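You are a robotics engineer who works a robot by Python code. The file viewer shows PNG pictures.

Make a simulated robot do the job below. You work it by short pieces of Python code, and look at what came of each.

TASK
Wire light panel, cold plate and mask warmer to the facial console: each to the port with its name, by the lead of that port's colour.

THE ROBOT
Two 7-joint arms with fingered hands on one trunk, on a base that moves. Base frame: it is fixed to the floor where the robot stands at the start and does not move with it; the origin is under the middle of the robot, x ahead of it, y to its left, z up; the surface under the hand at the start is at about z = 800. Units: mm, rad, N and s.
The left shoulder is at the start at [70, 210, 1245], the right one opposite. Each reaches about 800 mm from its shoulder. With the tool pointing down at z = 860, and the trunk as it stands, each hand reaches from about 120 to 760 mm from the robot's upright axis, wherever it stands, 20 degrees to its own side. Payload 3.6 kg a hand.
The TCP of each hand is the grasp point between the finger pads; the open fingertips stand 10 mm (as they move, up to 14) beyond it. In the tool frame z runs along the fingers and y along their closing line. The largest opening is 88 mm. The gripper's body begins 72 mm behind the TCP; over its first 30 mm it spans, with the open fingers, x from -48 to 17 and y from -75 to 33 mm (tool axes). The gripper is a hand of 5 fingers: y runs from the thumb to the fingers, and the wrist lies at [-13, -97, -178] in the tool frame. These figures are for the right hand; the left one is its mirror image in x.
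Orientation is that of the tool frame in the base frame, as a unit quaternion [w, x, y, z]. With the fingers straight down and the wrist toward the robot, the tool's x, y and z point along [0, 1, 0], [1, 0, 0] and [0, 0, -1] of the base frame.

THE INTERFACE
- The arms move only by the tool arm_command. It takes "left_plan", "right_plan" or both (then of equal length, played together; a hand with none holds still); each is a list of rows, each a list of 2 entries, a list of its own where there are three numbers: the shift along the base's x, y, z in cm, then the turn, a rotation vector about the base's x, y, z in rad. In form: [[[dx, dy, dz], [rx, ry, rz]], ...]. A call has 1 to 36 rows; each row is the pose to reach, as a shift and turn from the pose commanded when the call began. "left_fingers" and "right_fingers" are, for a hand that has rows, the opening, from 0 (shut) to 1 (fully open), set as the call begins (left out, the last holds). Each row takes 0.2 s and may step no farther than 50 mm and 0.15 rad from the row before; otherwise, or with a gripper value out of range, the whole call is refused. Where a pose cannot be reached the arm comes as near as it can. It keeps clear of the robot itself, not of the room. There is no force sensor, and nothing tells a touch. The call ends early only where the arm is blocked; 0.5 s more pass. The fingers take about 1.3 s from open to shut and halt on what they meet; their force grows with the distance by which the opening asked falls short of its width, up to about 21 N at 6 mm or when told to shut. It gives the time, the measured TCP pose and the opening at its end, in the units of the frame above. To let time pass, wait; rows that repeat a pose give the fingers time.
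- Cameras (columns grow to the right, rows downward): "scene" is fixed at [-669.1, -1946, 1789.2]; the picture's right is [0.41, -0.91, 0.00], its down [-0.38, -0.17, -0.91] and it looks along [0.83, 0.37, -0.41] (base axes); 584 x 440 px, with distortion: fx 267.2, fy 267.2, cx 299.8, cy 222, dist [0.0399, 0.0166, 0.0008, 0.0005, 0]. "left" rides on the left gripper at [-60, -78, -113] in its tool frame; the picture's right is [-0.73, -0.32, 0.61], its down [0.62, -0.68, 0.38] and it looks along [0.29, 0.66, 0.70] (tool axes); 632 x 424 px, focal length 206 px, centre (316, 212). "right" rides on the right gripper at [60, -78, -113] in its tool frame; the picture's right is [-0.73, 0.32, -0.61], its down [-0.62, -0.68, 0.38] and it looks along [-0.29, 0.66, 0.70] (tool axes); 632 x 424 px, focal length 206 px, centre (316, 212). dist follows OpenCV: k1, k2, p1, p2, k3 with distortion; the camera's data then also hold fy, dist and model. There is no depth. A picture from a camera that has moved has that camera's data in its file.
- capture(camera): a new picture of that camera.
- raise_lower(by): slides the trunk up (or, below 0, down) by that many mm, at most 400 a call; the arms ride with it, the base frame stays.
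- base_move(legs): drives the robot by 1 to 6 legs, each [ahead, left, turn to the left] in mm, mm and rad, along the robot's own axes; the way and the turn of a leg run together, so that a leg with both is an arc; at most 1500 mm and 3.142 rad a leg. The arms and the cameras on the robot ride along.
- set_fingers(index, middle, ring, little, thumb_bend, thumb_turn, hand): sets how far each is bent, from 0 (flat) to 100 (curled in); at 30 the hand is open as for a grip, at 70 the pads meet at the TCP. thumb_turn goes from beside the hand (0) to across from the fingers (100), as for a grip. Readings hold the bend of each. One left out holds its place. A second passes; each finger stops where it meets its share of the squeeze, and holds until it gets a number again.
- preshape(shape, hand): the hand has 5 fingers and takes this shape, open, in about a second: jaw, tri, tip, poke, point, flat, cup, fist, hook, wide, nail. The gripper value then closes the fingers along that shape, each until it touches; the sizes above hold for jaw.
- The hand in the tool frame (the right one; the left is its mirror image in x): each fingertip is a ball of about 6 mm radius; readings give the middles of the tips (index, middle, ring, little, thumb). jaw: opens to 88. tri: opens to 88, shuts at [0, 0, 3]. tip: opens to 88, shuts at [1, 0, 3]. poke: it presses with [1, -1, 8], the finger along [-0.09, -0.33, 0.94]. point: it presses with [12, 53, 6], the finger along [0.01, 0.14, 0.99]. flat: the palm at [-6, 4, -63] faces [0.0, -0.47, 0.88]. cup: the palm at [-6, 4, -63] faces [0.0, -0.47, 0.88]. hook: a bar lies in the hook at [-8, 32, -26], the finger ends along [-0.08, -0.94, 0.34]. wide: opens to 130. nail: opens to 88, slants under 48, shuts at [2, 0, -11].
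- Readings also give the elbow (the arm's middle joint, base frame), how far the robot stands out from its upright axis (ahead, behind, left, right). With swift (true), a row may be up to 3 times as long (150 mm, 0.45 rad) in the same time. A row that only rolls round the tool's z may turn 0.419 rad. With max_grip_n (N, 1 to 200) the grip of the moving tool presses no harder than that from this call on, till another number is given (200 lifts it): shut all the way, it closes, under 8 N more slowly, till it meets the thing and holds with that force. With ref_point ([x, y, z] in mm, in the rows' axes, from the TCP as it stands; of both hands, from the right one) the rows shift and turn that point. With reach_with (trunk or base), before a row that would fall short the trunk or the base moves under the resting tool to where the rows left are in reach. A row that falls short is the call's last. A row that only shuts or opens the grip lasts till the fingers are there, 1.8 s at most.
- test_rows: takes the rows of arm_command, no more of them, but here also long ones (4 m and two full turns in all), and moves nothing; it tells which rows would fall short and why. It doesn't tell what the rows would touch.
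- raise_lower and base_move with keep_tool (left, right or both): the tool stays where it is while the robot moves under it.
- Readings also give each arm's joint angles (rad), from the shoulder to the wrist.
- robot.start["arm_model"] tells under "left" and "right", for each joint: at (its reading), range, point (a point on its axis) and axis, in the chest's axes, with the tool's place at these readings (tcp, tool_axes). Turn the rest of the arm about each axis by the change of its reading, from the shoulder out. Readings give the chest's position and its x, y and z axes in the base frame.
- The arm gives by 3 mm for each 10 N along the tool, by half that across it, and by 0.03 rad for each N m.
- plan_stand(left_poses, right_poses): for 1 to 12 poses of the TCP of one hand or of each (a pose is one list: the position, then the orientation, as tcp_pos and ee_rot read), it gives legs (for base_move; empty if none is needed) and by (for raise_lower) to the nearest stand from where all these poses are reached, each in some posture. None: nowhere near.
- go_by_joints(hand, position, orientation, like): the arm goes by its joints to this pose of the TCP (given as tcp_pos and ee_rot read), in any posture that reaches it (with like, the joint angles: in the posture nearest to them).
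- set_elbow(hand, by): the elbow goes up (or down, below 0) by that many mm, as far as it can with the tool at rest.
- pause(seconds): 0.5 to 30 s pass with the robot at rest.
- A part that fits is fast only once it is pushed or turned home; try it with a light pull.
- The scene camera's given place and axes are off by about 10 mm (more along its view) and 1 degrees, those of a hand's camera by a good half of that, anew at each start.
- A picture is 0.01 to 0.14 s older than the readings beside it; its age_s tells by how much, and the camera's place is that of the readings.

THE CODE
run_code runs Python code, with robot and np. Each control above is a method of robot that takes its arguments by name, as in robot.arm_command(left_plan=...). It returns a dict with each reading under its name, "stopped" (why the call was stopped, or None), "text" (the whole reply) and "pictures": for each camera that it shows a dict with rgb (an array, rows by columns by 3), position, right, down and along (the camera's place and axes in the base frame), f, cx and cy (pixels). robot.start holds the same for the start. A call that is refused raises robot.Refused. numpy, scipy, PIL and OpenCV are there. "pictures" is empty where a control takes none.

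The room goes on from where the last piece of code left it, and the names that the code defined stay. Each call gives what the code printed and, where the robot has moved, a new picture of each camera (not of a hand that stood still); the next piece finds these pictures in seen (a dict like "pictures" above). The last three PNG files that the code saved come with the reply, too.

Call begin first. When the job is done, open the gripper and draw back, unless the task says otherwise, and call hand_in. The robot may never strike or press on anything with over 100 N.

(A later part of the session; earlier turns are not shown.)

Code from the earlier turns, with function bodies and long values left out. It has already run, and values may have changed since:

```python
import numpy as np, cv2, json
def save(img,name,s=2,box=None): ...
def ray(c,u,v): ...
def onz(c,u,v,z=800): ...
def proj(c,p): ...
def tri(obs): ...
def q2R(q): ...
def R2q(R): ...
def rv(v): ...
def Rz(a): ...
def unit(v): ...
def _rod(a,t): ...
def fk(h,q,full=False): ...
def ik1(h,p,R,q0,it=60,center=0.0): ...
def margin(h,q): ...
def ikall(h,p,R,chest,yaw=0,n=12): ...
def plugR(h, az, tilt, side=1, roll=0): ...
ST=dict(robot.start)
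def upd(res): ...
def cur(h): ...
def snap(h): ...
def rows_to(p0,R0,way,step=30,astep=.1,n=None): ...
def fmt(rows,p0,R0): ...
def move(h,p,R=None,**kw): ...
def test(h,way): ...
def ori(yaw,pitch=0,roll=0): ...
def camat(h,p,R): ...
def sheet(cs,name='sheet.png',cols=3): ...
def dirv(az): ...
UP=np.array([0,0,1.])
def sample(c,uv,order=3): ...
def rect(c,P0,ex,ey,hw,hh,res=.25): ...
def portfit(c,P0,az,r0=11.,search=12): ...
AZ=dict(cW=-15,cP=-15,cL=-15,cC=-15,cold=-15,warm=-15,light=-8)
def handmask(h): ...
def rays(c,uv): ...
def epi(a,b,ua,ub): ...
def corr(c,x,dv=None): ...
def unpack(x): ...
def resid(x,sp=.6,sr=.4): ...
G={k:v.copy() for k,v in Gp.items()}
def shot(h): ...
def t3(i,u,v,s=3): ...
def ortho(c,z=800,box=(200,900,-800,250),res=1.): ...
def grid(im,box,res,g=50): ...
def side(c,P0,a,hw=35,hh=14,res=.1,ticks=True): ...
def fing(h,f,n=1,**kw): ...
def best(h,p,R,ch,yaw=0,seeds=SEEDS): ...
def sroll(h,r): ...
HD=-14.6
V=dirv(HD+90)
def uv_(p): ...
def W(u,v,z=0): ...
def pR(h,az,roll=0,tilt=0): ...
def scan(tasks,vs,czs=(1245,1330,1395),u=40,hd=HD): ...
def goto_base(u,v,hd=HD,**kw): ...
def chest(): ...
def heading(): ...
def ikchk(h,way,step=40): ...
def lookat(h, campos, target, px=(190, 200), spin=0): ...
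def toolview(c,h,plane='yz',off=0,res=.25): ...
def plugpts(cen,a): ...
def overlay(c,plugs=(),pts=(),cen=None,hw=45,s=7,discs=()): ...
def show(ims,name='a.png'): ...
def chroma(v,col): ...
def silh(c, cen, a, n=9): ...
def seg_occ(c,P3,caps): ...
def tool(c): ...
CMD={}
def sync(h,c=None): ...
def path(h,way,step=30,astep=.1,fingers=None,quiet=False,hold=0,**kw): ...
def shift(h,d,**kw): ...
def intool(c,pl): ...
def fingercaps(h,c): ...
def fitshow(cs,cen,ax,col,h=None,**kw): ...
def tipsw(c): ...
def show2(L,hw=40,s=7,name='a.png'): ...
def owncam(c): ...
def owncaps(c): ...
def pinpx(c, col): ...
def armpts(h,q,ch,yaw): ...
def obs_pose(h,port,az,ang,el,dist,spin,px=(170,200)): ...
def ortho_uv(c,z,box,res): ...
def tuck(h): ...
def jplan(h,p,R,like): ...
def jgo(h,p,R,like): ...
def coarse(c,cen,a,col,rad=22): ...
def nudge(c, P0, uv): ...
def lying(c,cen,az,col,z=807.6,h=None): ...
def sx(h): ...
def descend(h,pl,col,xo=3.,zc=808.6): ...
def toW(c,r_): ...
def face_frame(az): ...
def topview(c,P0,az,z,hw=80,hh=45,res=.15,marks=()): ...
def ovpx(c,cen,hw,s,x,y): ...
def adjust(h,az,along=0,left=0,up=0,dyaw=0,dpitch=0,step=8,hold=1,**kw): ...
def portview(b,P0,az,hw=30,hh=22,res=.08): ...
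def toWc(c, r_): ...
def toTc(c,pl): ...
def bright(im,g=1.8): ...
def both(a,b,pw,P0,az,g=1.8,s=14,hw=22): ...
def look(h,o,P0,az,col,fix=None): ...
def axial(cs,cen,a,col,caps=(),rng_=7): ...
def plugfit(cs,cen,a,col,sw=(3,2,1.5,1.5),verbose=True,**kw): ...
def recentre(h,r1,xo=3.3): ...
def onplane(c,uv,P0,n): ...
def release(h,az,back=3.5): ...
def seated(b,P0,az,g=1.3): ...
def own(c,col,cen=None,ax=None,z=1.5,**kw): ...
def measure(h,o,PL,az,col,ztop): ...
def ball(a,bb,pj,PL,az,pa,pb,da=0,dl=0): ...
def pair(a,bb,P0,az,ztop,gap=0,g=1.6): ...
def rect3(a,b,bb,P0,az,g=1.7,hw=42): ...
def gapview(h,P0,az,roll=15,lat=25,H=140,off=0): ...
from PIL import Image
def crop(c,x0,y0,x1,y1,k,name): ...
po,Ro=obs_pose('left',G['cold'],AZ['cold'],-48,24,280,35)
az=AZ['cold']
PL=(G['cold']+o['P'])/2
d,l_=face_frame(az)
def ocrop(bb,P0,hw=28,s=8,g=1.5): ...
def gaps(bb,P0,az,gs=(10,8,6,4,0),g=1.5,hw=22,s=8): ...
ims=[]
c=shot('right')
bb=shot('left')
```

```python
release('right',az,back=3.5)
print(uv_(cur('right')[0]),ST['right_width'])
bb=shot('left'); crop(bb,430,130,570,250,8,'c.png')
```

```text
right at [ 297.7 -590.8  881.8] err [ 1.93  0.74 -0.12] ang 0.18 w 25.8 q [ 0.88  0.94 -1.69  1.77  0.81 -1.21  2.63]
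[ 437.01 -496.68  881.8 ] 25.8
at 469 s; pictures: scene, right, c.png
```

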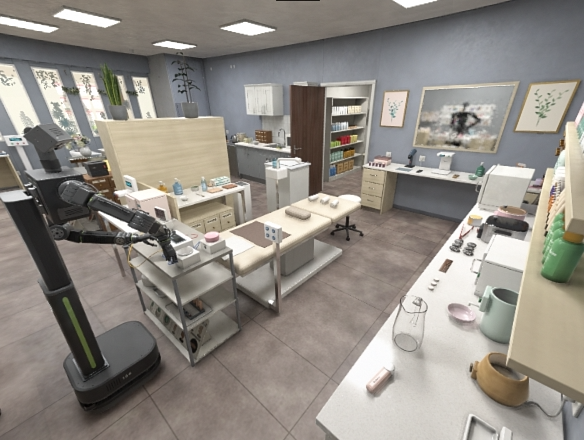

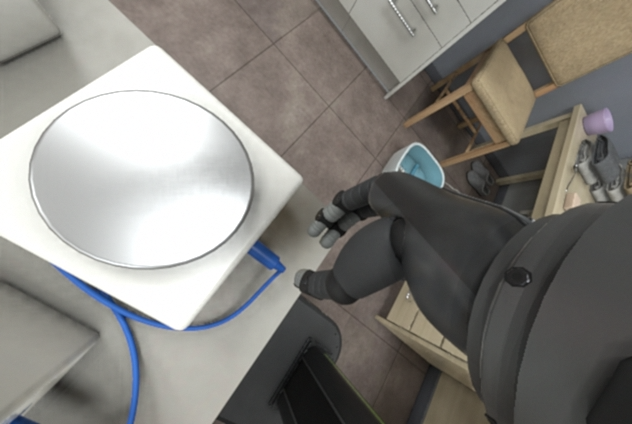

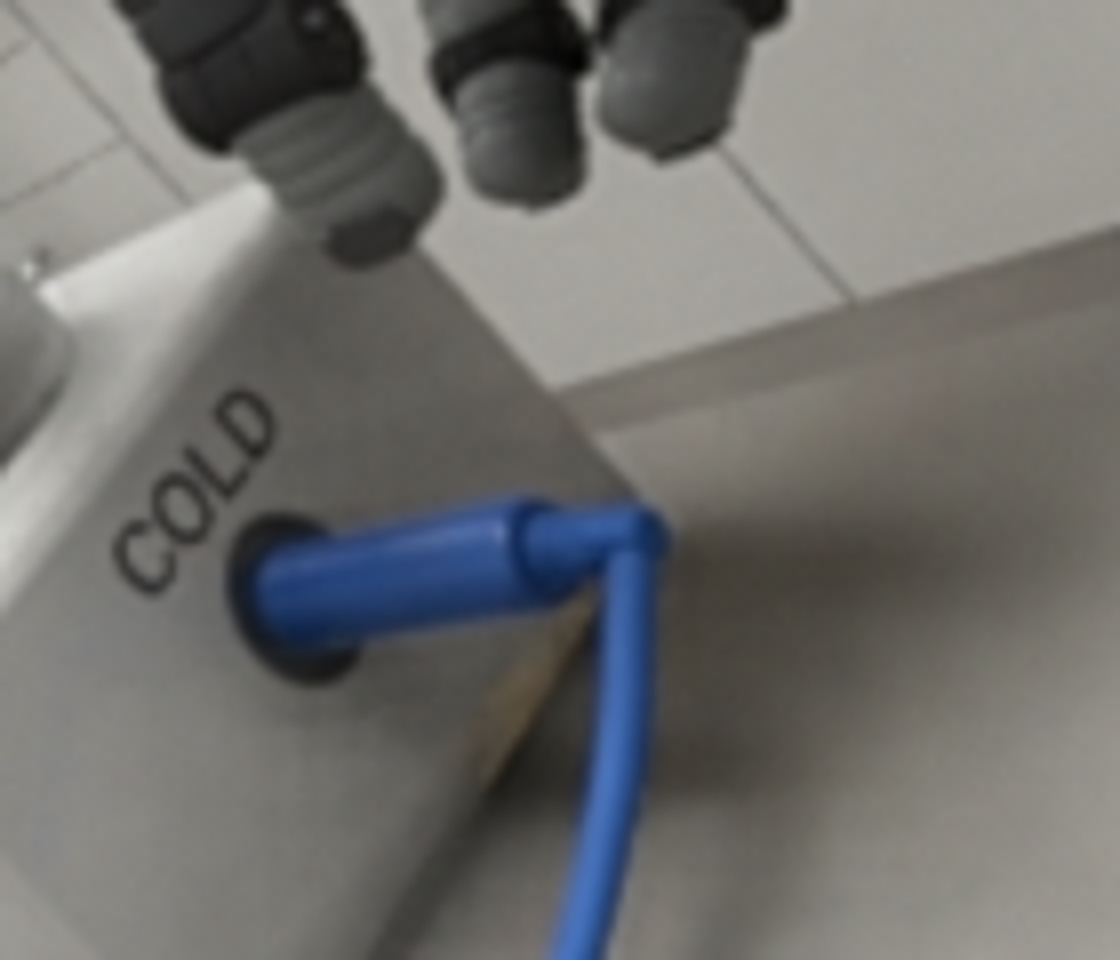

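```python
o=gapview('right',PL,az,roll=24)
print(type(o))
```

```text
right at [ 281.3 -565.8  856. ] err [ 0.85 -1.21 -0.76] ang 0.09 w 25.8 q [ 0.83  0.88 -1.73  1.75  0.77 -1.2   2.72]
cam along 0.6717808800785885
<class 'dict'>
at 470 s; pictures: scene, right
```

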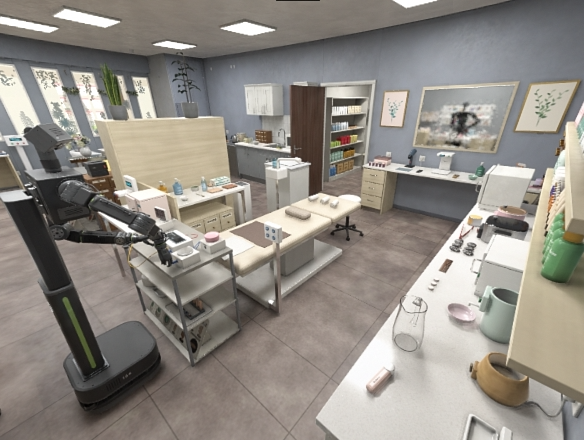

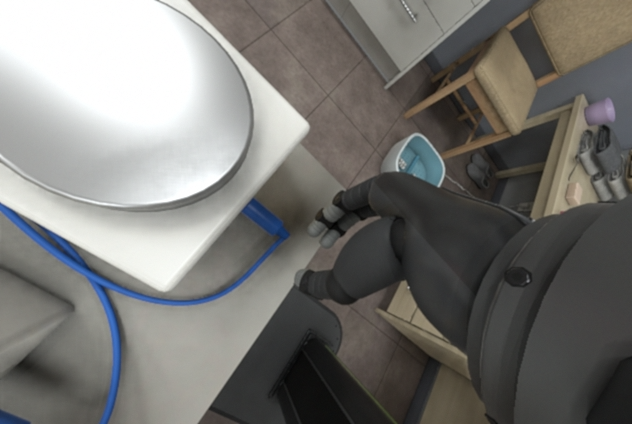

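```python
def gapimg(c,P0,az,g=1.5):
    A=topview(c,P0,az,P0[2],hw=25,hh=25,res=0.08)
    A=np.asarray(A)
    return (255*(A/255.)**(1/g)).astype(np.uint8)
i1=gapimg(o,PL,az)
shift('right',-d*12,step=12)
c=shot('right'); print((c['position']-PL)@d)
i2=gapimg(c,PL,az)
show([i1,i2])
G['cold']=PL.copy()
```

```text
right at [ 270.5 -559.7  857.9] err [1.7  1.99 1.14] ang 0.24 w 25.8 q [ 0.81  0.9  -1.74  1.79  0.74 -1.21  2.75]
-12.140137083520475
at 471 s; pictures: scene, right, a.png
```

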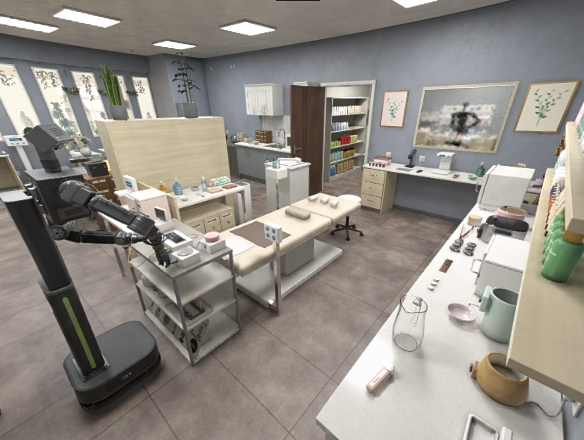

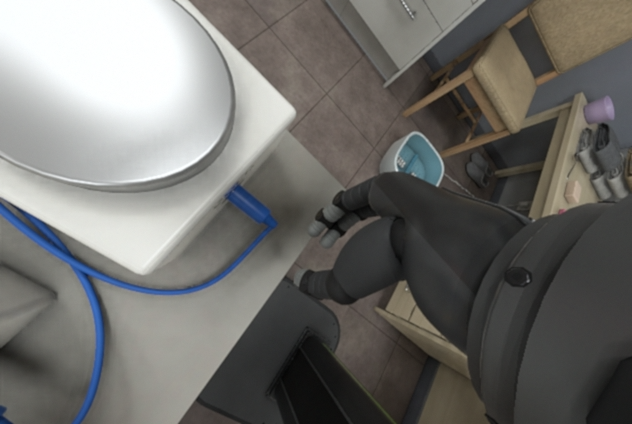

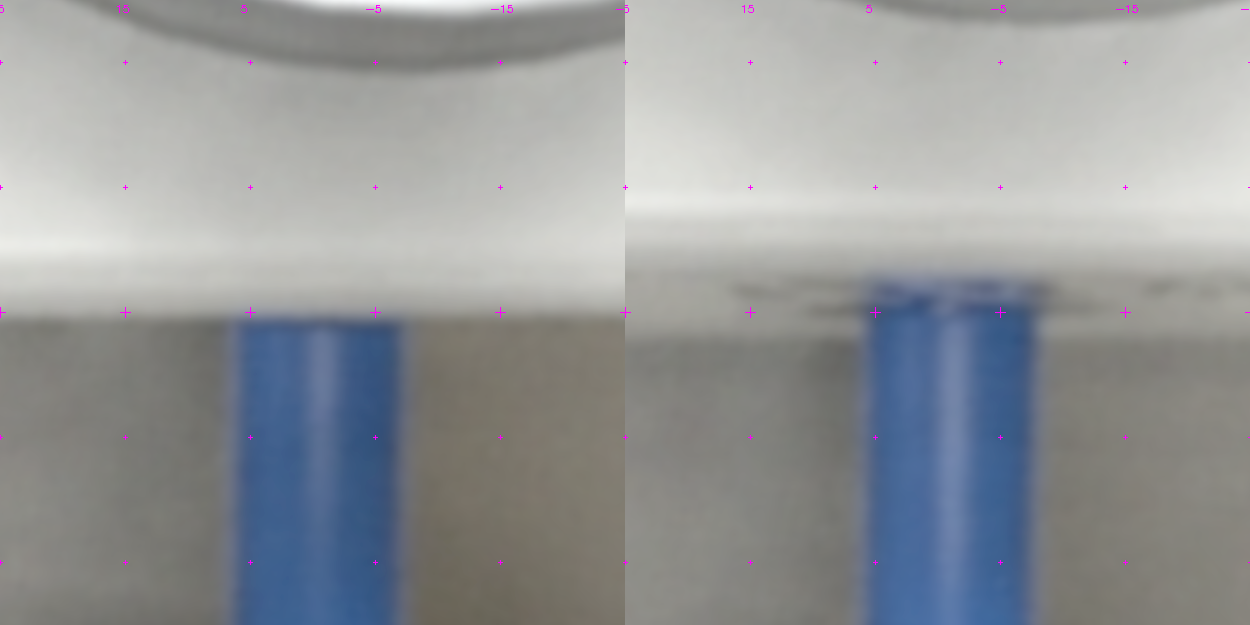

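```python
path('left',[(po+UP*110+V*150,Ro)],step=40)
way=[(W(410,-477,930),pR('right',-14,24)),(W(480,-450,980),pR('right',25,15)),(W(560,-440,990),pR('right',55,5))]
print(ikchk('right',way)); test('right',way)
path('right',way,step=35)
c=shot('right')
Image.fromarray(c['rgb']).resize((1264,848),Image.LANCZOS).save('r.png')
print(portfit(c,G['warm'],AZ['warm']),G['warm'])
```

```text
left at [ 389.5 -268.3 1040. ] err [-0.81  2.25  2.9 ] ang 0.31 w 17.4 q [-0.36  0.54 -0.45  2.2  -0.01 -0.23  0.27]
(np.float64(0.0), np.float64(0.23), array([ 1.19,  0.84, -1.76,  1.82,  0.58, -1.18,  1.67]))
every row is in reach
right fingertips at the last pose, as now bent (base frame): [[449.0, -574.0, 983.0], [441.0, -586.0, 983.0], [417.0, -585.0, 1036.0], [410.0, -593.0, 1041.0], [414.0, -558.0, 989.0]]
right at [ 431.2 -567.6  991.1] err [ 0.19 -0.65  1.1 ] ang 0.42 w 25.8 q [ 1.44  0.77 -2.08  1.83  0.64 -1.09  1.84]
{'uv': array([278.66, 192.  ]), 'P': array([ 557.5 , -618.38,  837.69]), 'r': np.float64(11.490157798775112), 'sc': np.float32(0.914265), 'rms': np.float64(0.3096989254563297)} [ 557.86 -617.09  840.68]
at 477 s; pictures: scene, right, left, r.png
```

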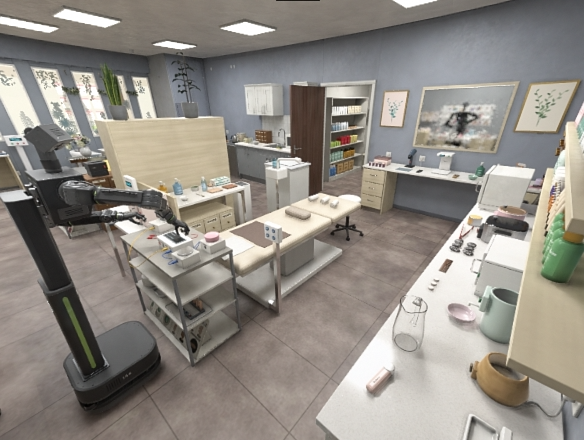

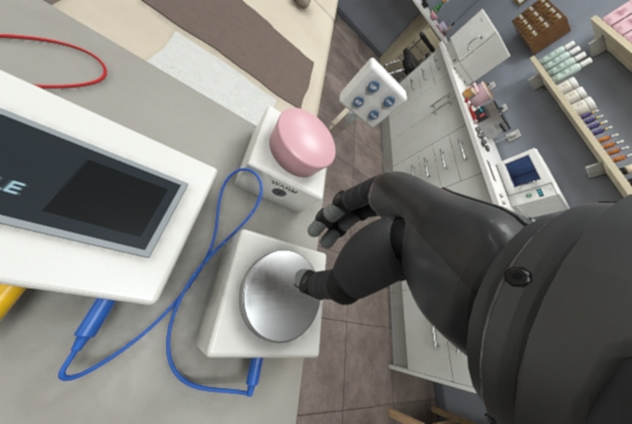

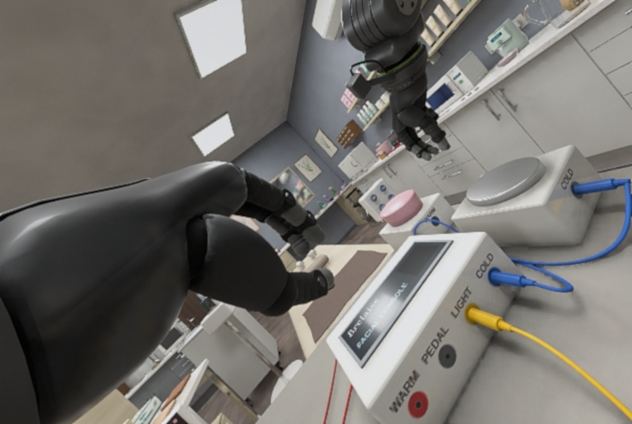

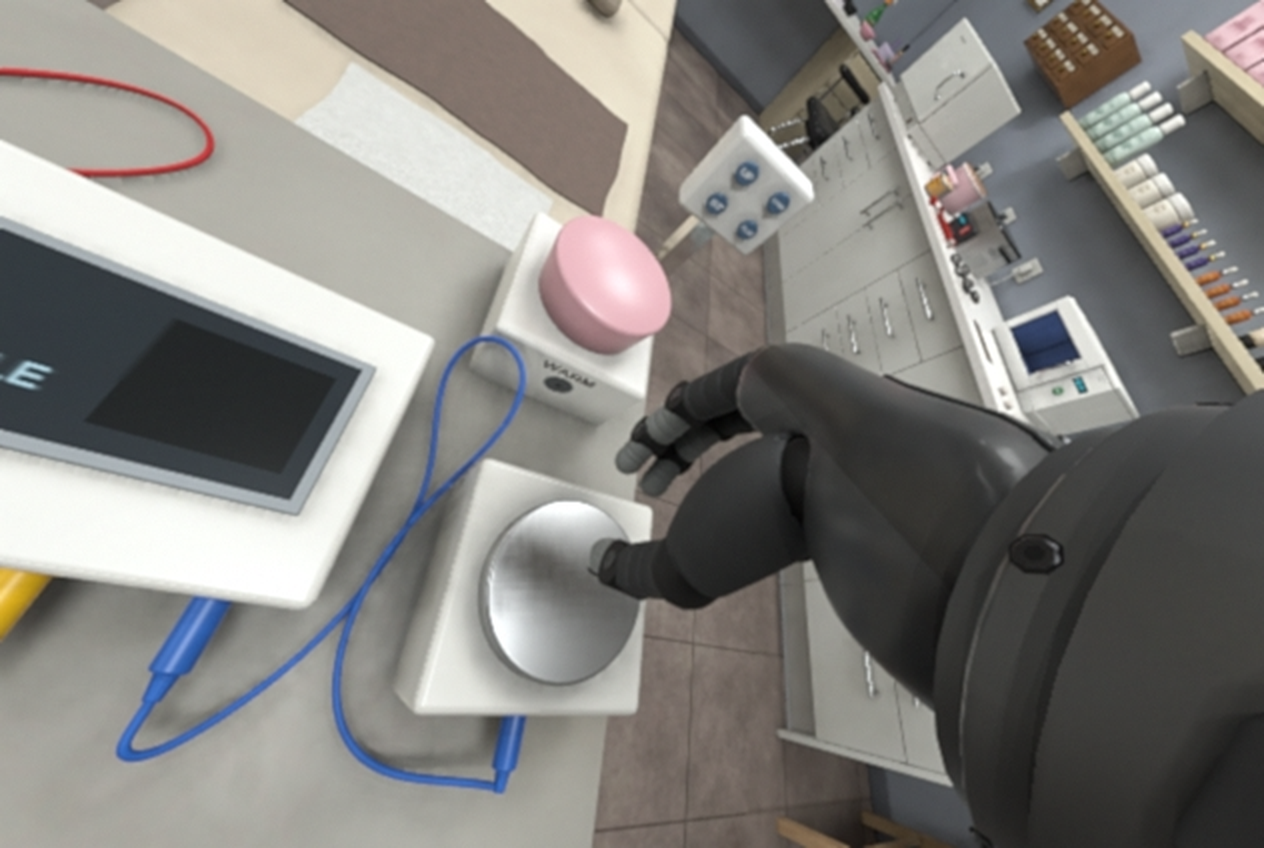

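```python
l=shot('left')
crop(l,370,170,490,260,10,'a.png'); crop(c,200,140,340,260,8,'b.png')
for nm,(x,y),z in [('cold RL',(243,229.5),874),('cold RR',(326,254),874),('cold FL',(208,357),874),('cold FR',(319,357),874),('warm FL',(247,165),870),('warm FR',(322,199),870)]:
    print(nm,uv_(onz(c,x,y,z)))
```

```text
cold RL [ 602.37 -411.98  874.  ]
cold RR [ 604.44 -538.55  874.  ]
cold FL [ 475.11 -414.16  874.  ]
cold FR [ 476.62 -541.22  874.  ]
warm FL [ 694.57 -393.4   870.  ]
warm FR [ 696.44 -523.4   870.  ]
at 477 s; pictures: a.png, b.png
```

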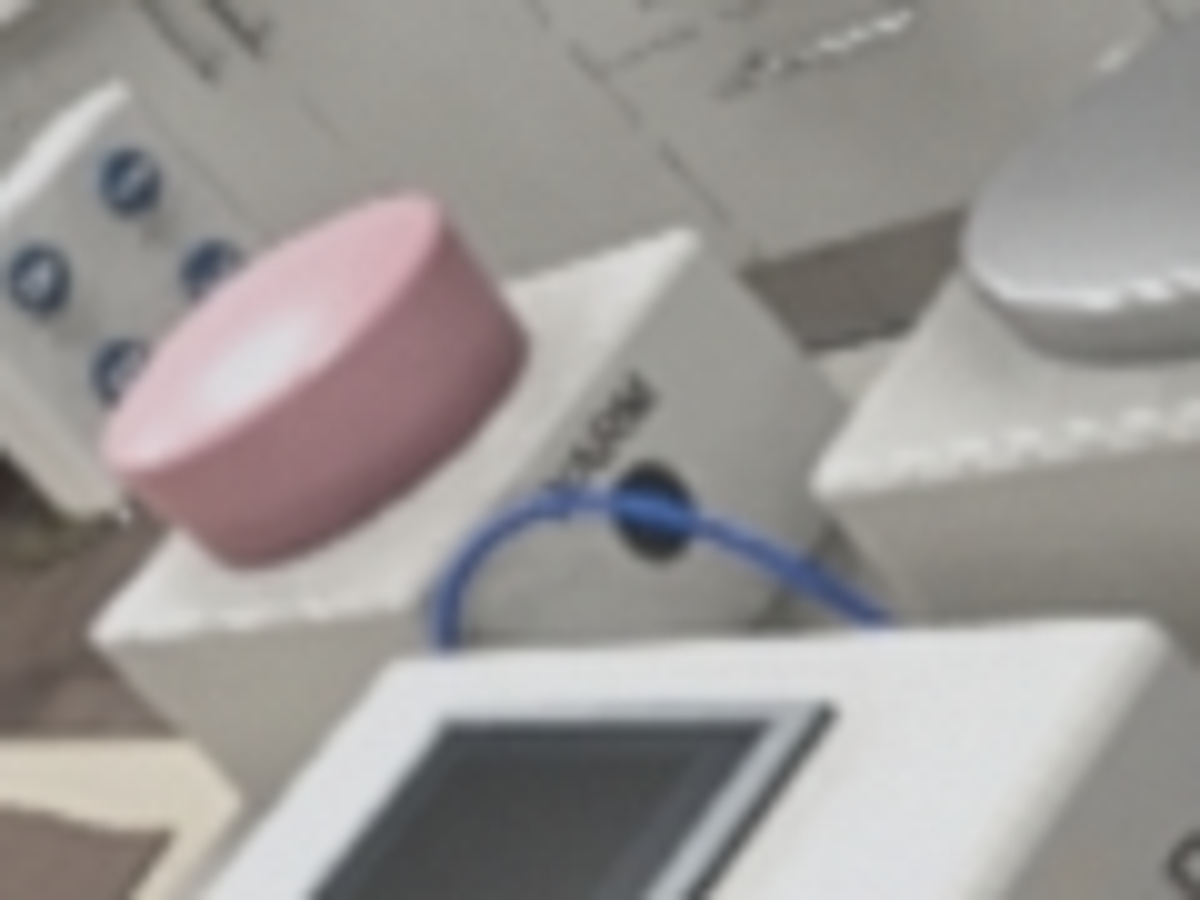

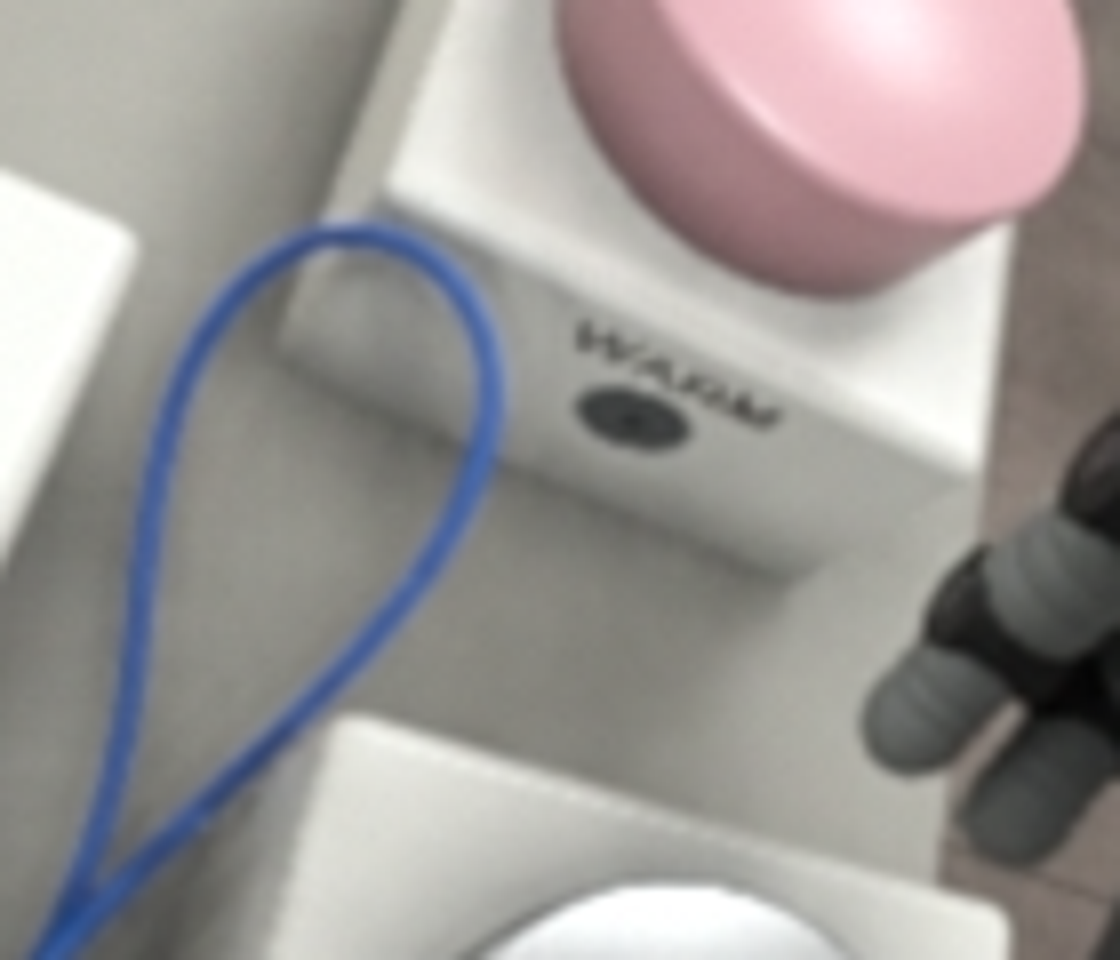

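```python
bu,bv=uv_(np.r_[ST['robot x, y, heading'][:2],0])[:2]
path('left',[(W(bu+420,bv+220,1060),ori(HD,27))],step=40)
path('right',[(W(520,bv-130,980),pR('right',95,0))],step=40)
r=goto_base(55,125); CMD.clear()
r=robot.raise_lower(by=-90,keep_tool='right'); upd(r); CMD.clear()
print(ST['chest position'],uv_(cur('left')[0]),uv_(cur('right')[0]))
Rg=pR('right',115,0)
way=[(W(560,60,930),Rg)]
test('right',way+[(W(563,95,830),Rg),(W(563,95,808),Rg)])
path('right',way,step=35)
c=shot('right')
pr1=lying(c,np.array([569,-50,807.6]),115,'r'); pr2=lying(c,np.array([533,-68,807.6]),115,'r')
print(uv_(pr1[0]),uv_(pr2[0]))
Image.fromarray(c['rgb']).resize((1264,848),Image.LANCZOS).save('r.png')
```

```text
left at [ 452.7 -129.2 1058.8] err [-1.69  0.67 -1.2 ] ang 0.2 w 17.4 q [-0.45  0.33 -0.07  2.39 -0.1  -0.84  0.41]
right at [ 412.6 -480.9  980.4] err [ 0.42 -0.34  0.4 ] ang 0.28 w 25.8 q [ 1.41  0.75 -2.16  1.95  0.33 -0.79  1.55]
base [ 60.54 135.33] -15.9 out [520.0, 267.0, 371.0, 474.0]
[93.1, 111.9, 1296.9] [478.79 344.62 969.2 ] [525.31  -5.36 980.7 ]
every row is in reach
right fingertips at the last pose, as now bent (base frame): [[583.0, -36.0, 804.0], [589.0, -48.0, 804.0], [572.0, -72.0, 855.0], [576.0, -81.0, 860.0], [551.0, -59.0, 806.0]]
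right at [558.  -82.  929.7] err [ 0.96  1.1  -0.3 ] ang 0.09 w 25.8 q [ 1.57  0.56 -2.2   1.8   0.67 -0.52  1.16]
plug [571.56 -54.27 807.6 ] az 117.6 el -0.0 n 24 rms 0.25 bias -0.19 
plug [536.08 -73.16 807.6 ] az 118.0 el 0.0 n 24 rms 0.29 bias -0.17 
[566.79  91.55 807.6 ] [537.21  64.33 807.6 ]
at 489 s; pictures: scene, right, left, r.png
```

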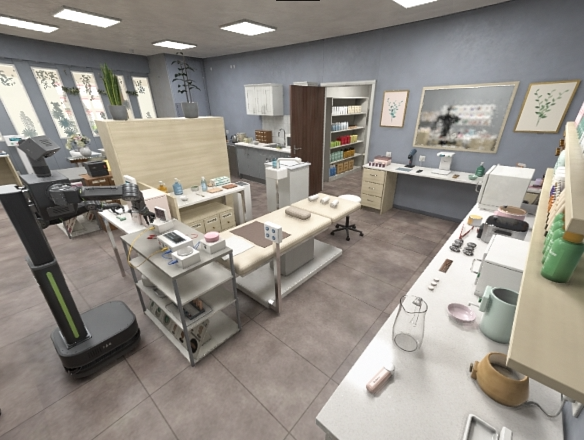

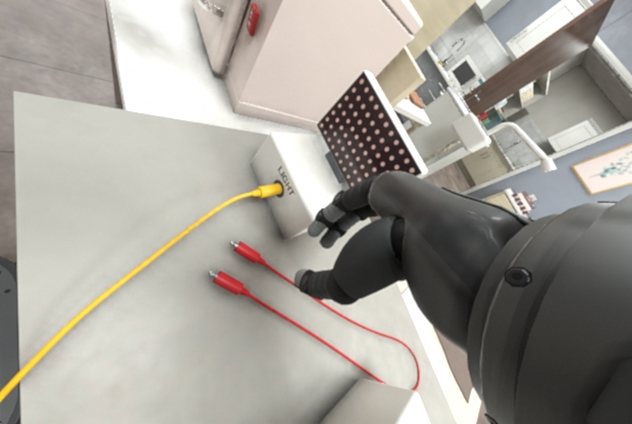

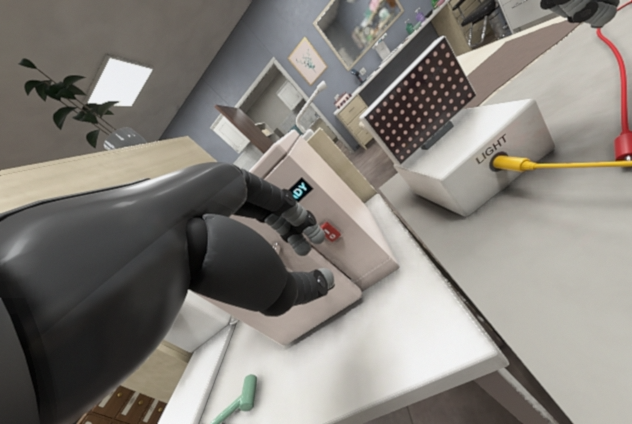

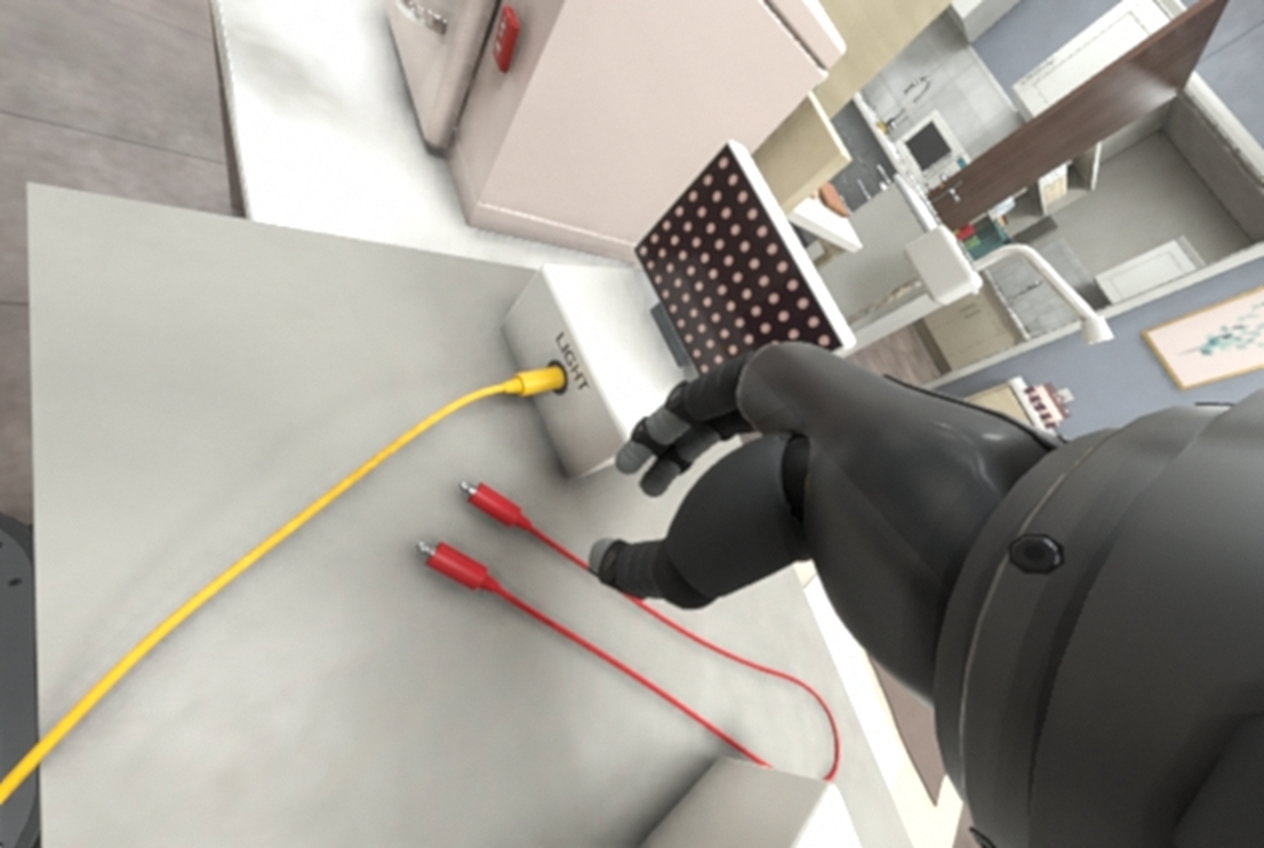

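```python
fing('right',0.25,n=2,max_grip_n=12)
Rg=pR('right',117.6,-2)
tp=pr1[0]-Rg@np.array([3.5,1.5,0]); tp[2]=870
path('right',[(tp+UP*25,Rg),(tp,Rg)],step=20)
c=shot('right'); pl=lying(c,pr1[0],117.6,'r')
tp=pl[0]-Rg@np.array([3.5,1.5,0]); tp[2]=835
move('right',tp,Rg,step=10,hold=1)
c=shot('right'); pl=lying(c,pl[0],117.6,'r')
p,R=cur('right'); print(R.T@(pl[0]-p), R.T@pl[1], ST['right_fingertips'])
l=shot('left')
crop(c,200,120,420,330,5,'a.png'); crop(l,480,0,632,200,5,'b.png')
```

```text
right at [572.  -57.6 870.2] err [0.14 0.47 0.2 ] ang 0.22 w 22.1 q [ 1.39  0.46 -2.16  1.6   0.5  -0.43  1.21]
plug [570.97 -55.02 807.6 ] az 117.9 el 0.0 n 22 rms 0.07 bias -0.04 
right at [571.4 -58.6 835.2] err [0.14 0.21 0.2 ] ang 0.22 w 22.1 q [ 1.28  0.43 -2.13  1.5   0.44 -0.39  1.2 ]
plug [572.31 -53.11 807.6 ] az 117.0 el -0.0 n 21 rms 0.14 bias 0.09 
[ 4.36  2.38 27.71] [1.   0.01 0.  ] [[7.2, 16.3, 4.1], [-6.6, 16.5, 3.2], [-20.7, -5.8, -46.7], [-31.1, -6.3, -51.7], [0.0, -17.6, 2.4]]
at 492 s; pictures: scene, right, a.png, b.png
```

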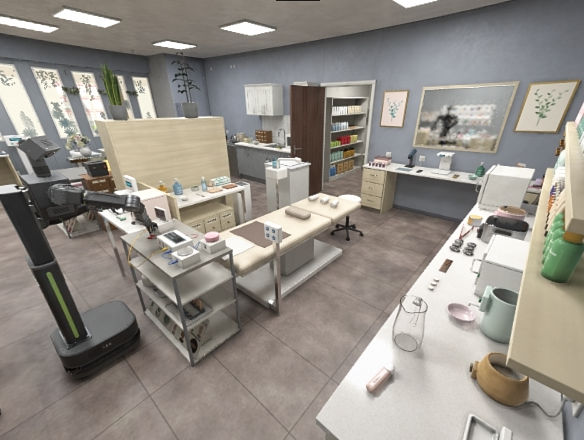

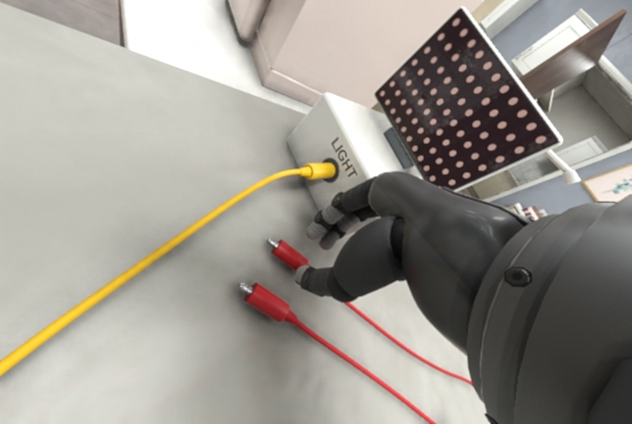

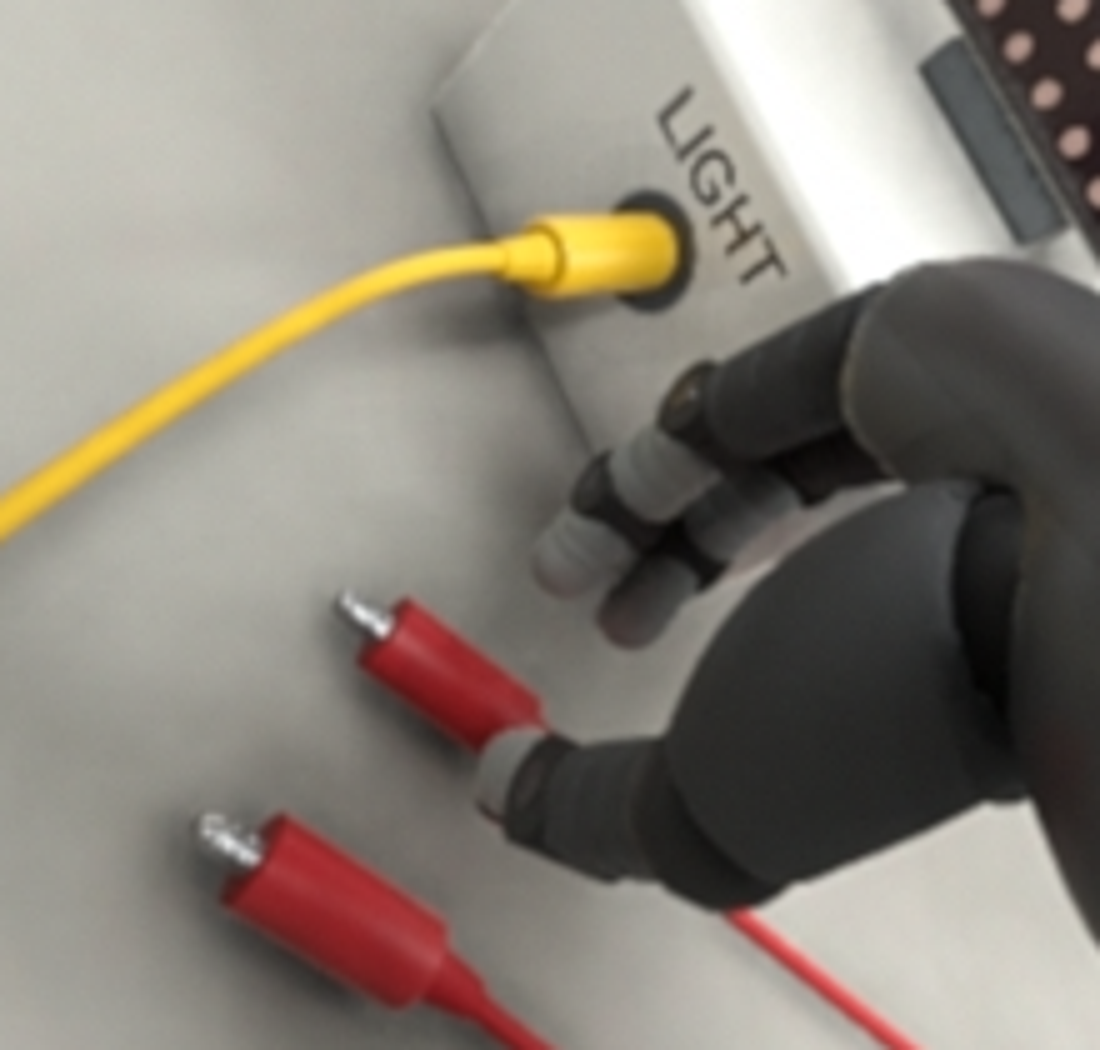

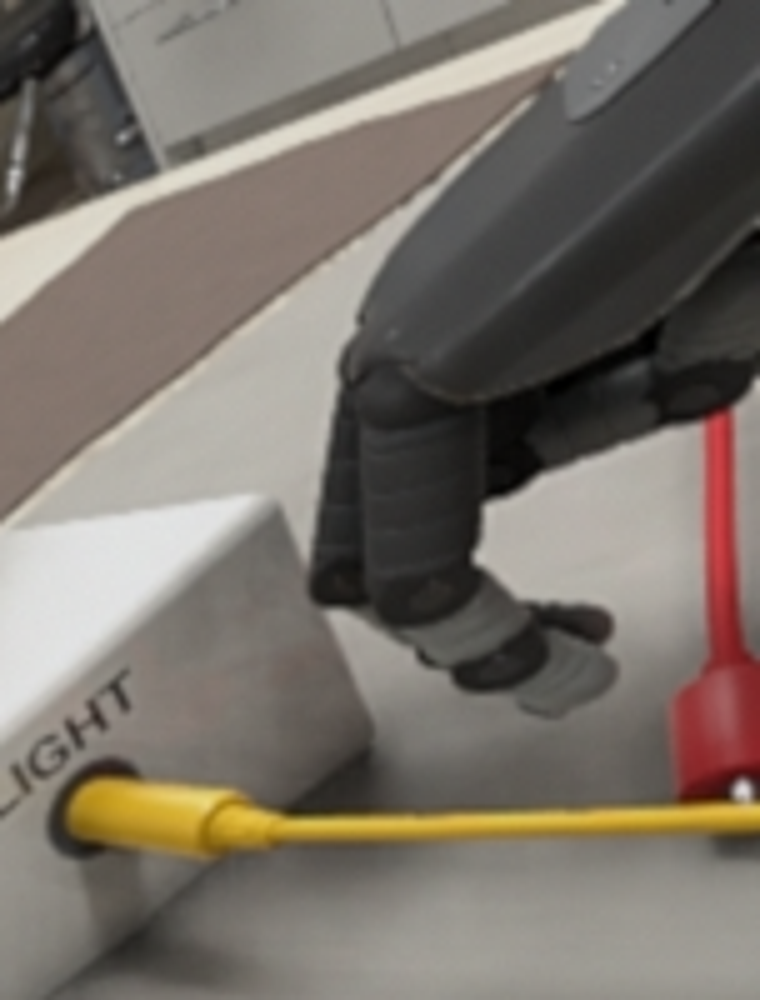

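```python
tp=pl[0]-R@np.array([3.8,0.5,0]); tp[2]=816
move('right',tp,Rg,step=8,hold=1)
c=shot('right'); pl=lying(c,pl[0],117.6,'r')
p,R=cur('right'); print(R.T@(pl[0]-p), R.T@pl[1], ST['right_fingertips'])
o=own(c,'r',z=p[2]-807.6,flat=True)
t2=tp+R@np.array([o[0][0]-4.0,o[0][1]+0.7,0])*0.7; t2[2]=808.8
move('right',t2,Rg,step=3,hold=2)
c=shot('right'); own(c,'r',z=2.5,flat=True)
l=shot('left')
crop(c,220,170,400,330,6,'a.png'); crop(l,480,0,632,200,5,'b.png')
```

```text
right at [574.5 -57.3 815.3] err [ 0.86 -0.6  -0.7 ] ang 0.29 w 22.1 q [ 1.23  0.41 -2.12  1.42  0.41 -0.37  1.2 ]
plug [572.37 -53.71 807.6 ] az 117.2 el -0.0 n 20 rms 0.34 bias 0.13 
[ 4.15 -0.48  7.7 ] [1.   0.01 0.  ] [[7.2, 16.3, 4.1], [-6.6, 16.5, 3.2], [-20.7, -5.8, -46.7], [-31.1, -6.3, -51.7], [0.0, -17.6, 2.4]]
  own [ 3.79 -1.13  7.7 ] yaw 0.4 pitch -0.0 w 22.1 [  7.2  16.3   4.1  -6.6  16.5   3.2   0.  -17.6   2.4]
right at [573.1 -56.5 810. ] err [-0.34  0.47  1.2 ] ang 0.18 w 22.1 q [ 1.21  0.4  -2.11  1.4   0.41 -0.36  1.2 ]
  own [ 3.37 -0.46  2.5 ] yaw 1.2 pitch -0.0 w 22.1 [  7.2  16.3   4.1  -6.6  16.5   3.2   0.1 -17.2   2.4]
at 494 s; pictures: scene, right, a.png, b.png
```

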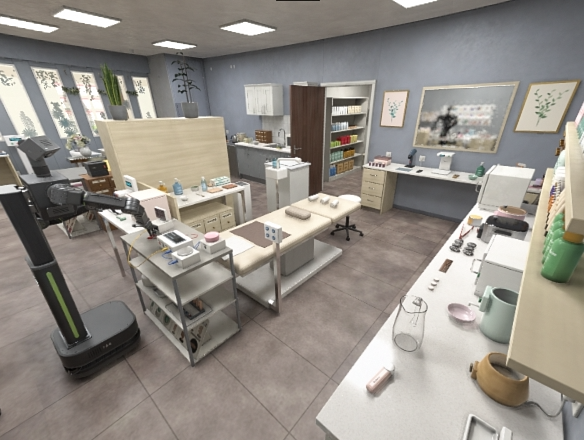

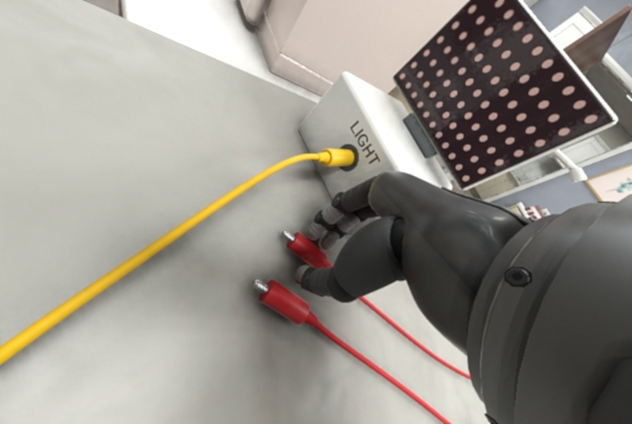

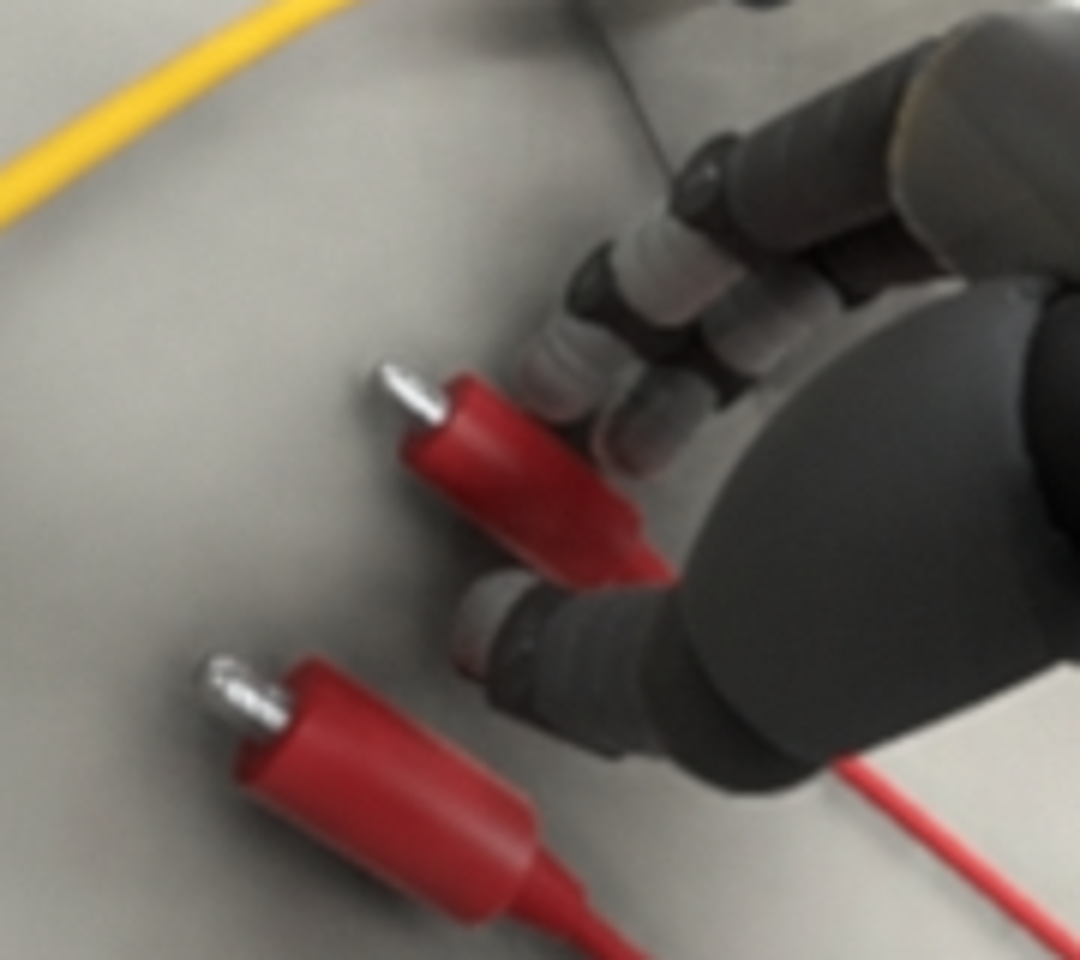

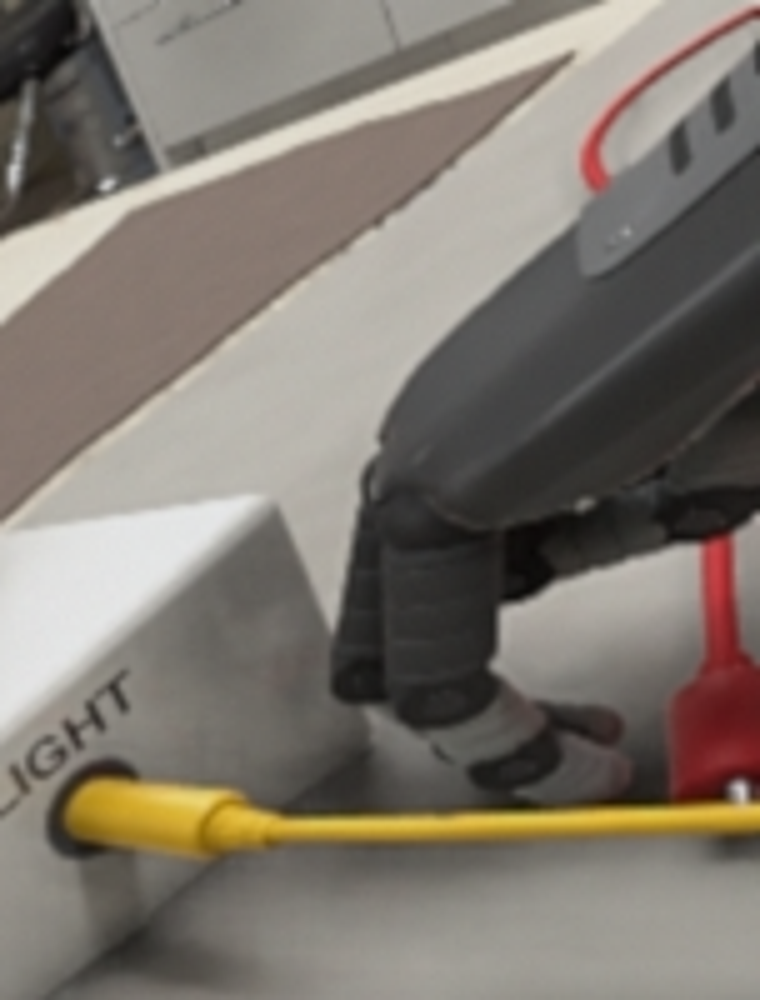

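```python
shift('right',-dirv(117.6)*0.6+UP*0.2,step=3)
fing('right',0,n=2,max_grip_n=12)
c=shot('right'); own(c,'r',z=2.5)
i1=c
shift('right',UP*2.5,step=2,hold=2)
c=shot('right'); own(c,'r',z=2.5)
shift('right',UP*8,step=3,hold=2)
c=shot('right'); own(c,'r',z=2.5)
crop(i1,220,170,400,330,5,'a.png');crop(c,220,170,400,330,5,'b.png')
```

```text
right at [573.1 -56.5 810. ] err [-0.62  1.    1.  ] ang 0.29 w 22.1 q [ 1.22  0.4  -2.11  1.4   0.41 -0.36  1.2 ]
  own [ 3.85 -3.64  3.21] yaw -8.3 pitch 10.1 w 5.6 [  7.7   6.5   3.9  -5.8   6.7   2.9   0.3 -14.9   2.8]
right at [573.6 -58.2 811.9] err [-0.12 -0.7   0.4 ] ang 0.27 w 5.0 q [ 1.22  0.41 -2.11  1.41  0.41 -0.36  1.19]
  own [ 4.4  -3.72  2.63] yaw -9.0 pitch 11.6 w 5.0 [  7.7   6.5   3.9  -5.8   6.7   2.9   0.3 -14.2   2.2]
right at [573.4 -57.5 819.4] err [-0.32  0.   -0.1 ] ang 0.26 w 5.0 q [ 1.24  0.41 -2.11  1.44  0.42 -0.38  1.19]
  own [ 4.65 -3.85  2.52] yaw -8.5 pitch 11.4 w 5.0 [  7.7   6.5   3.9  -5.8   6.7   2.9   0.3 -14.2   2.2]
at 498 s; pictures: scene, right, a.png, b.png
```

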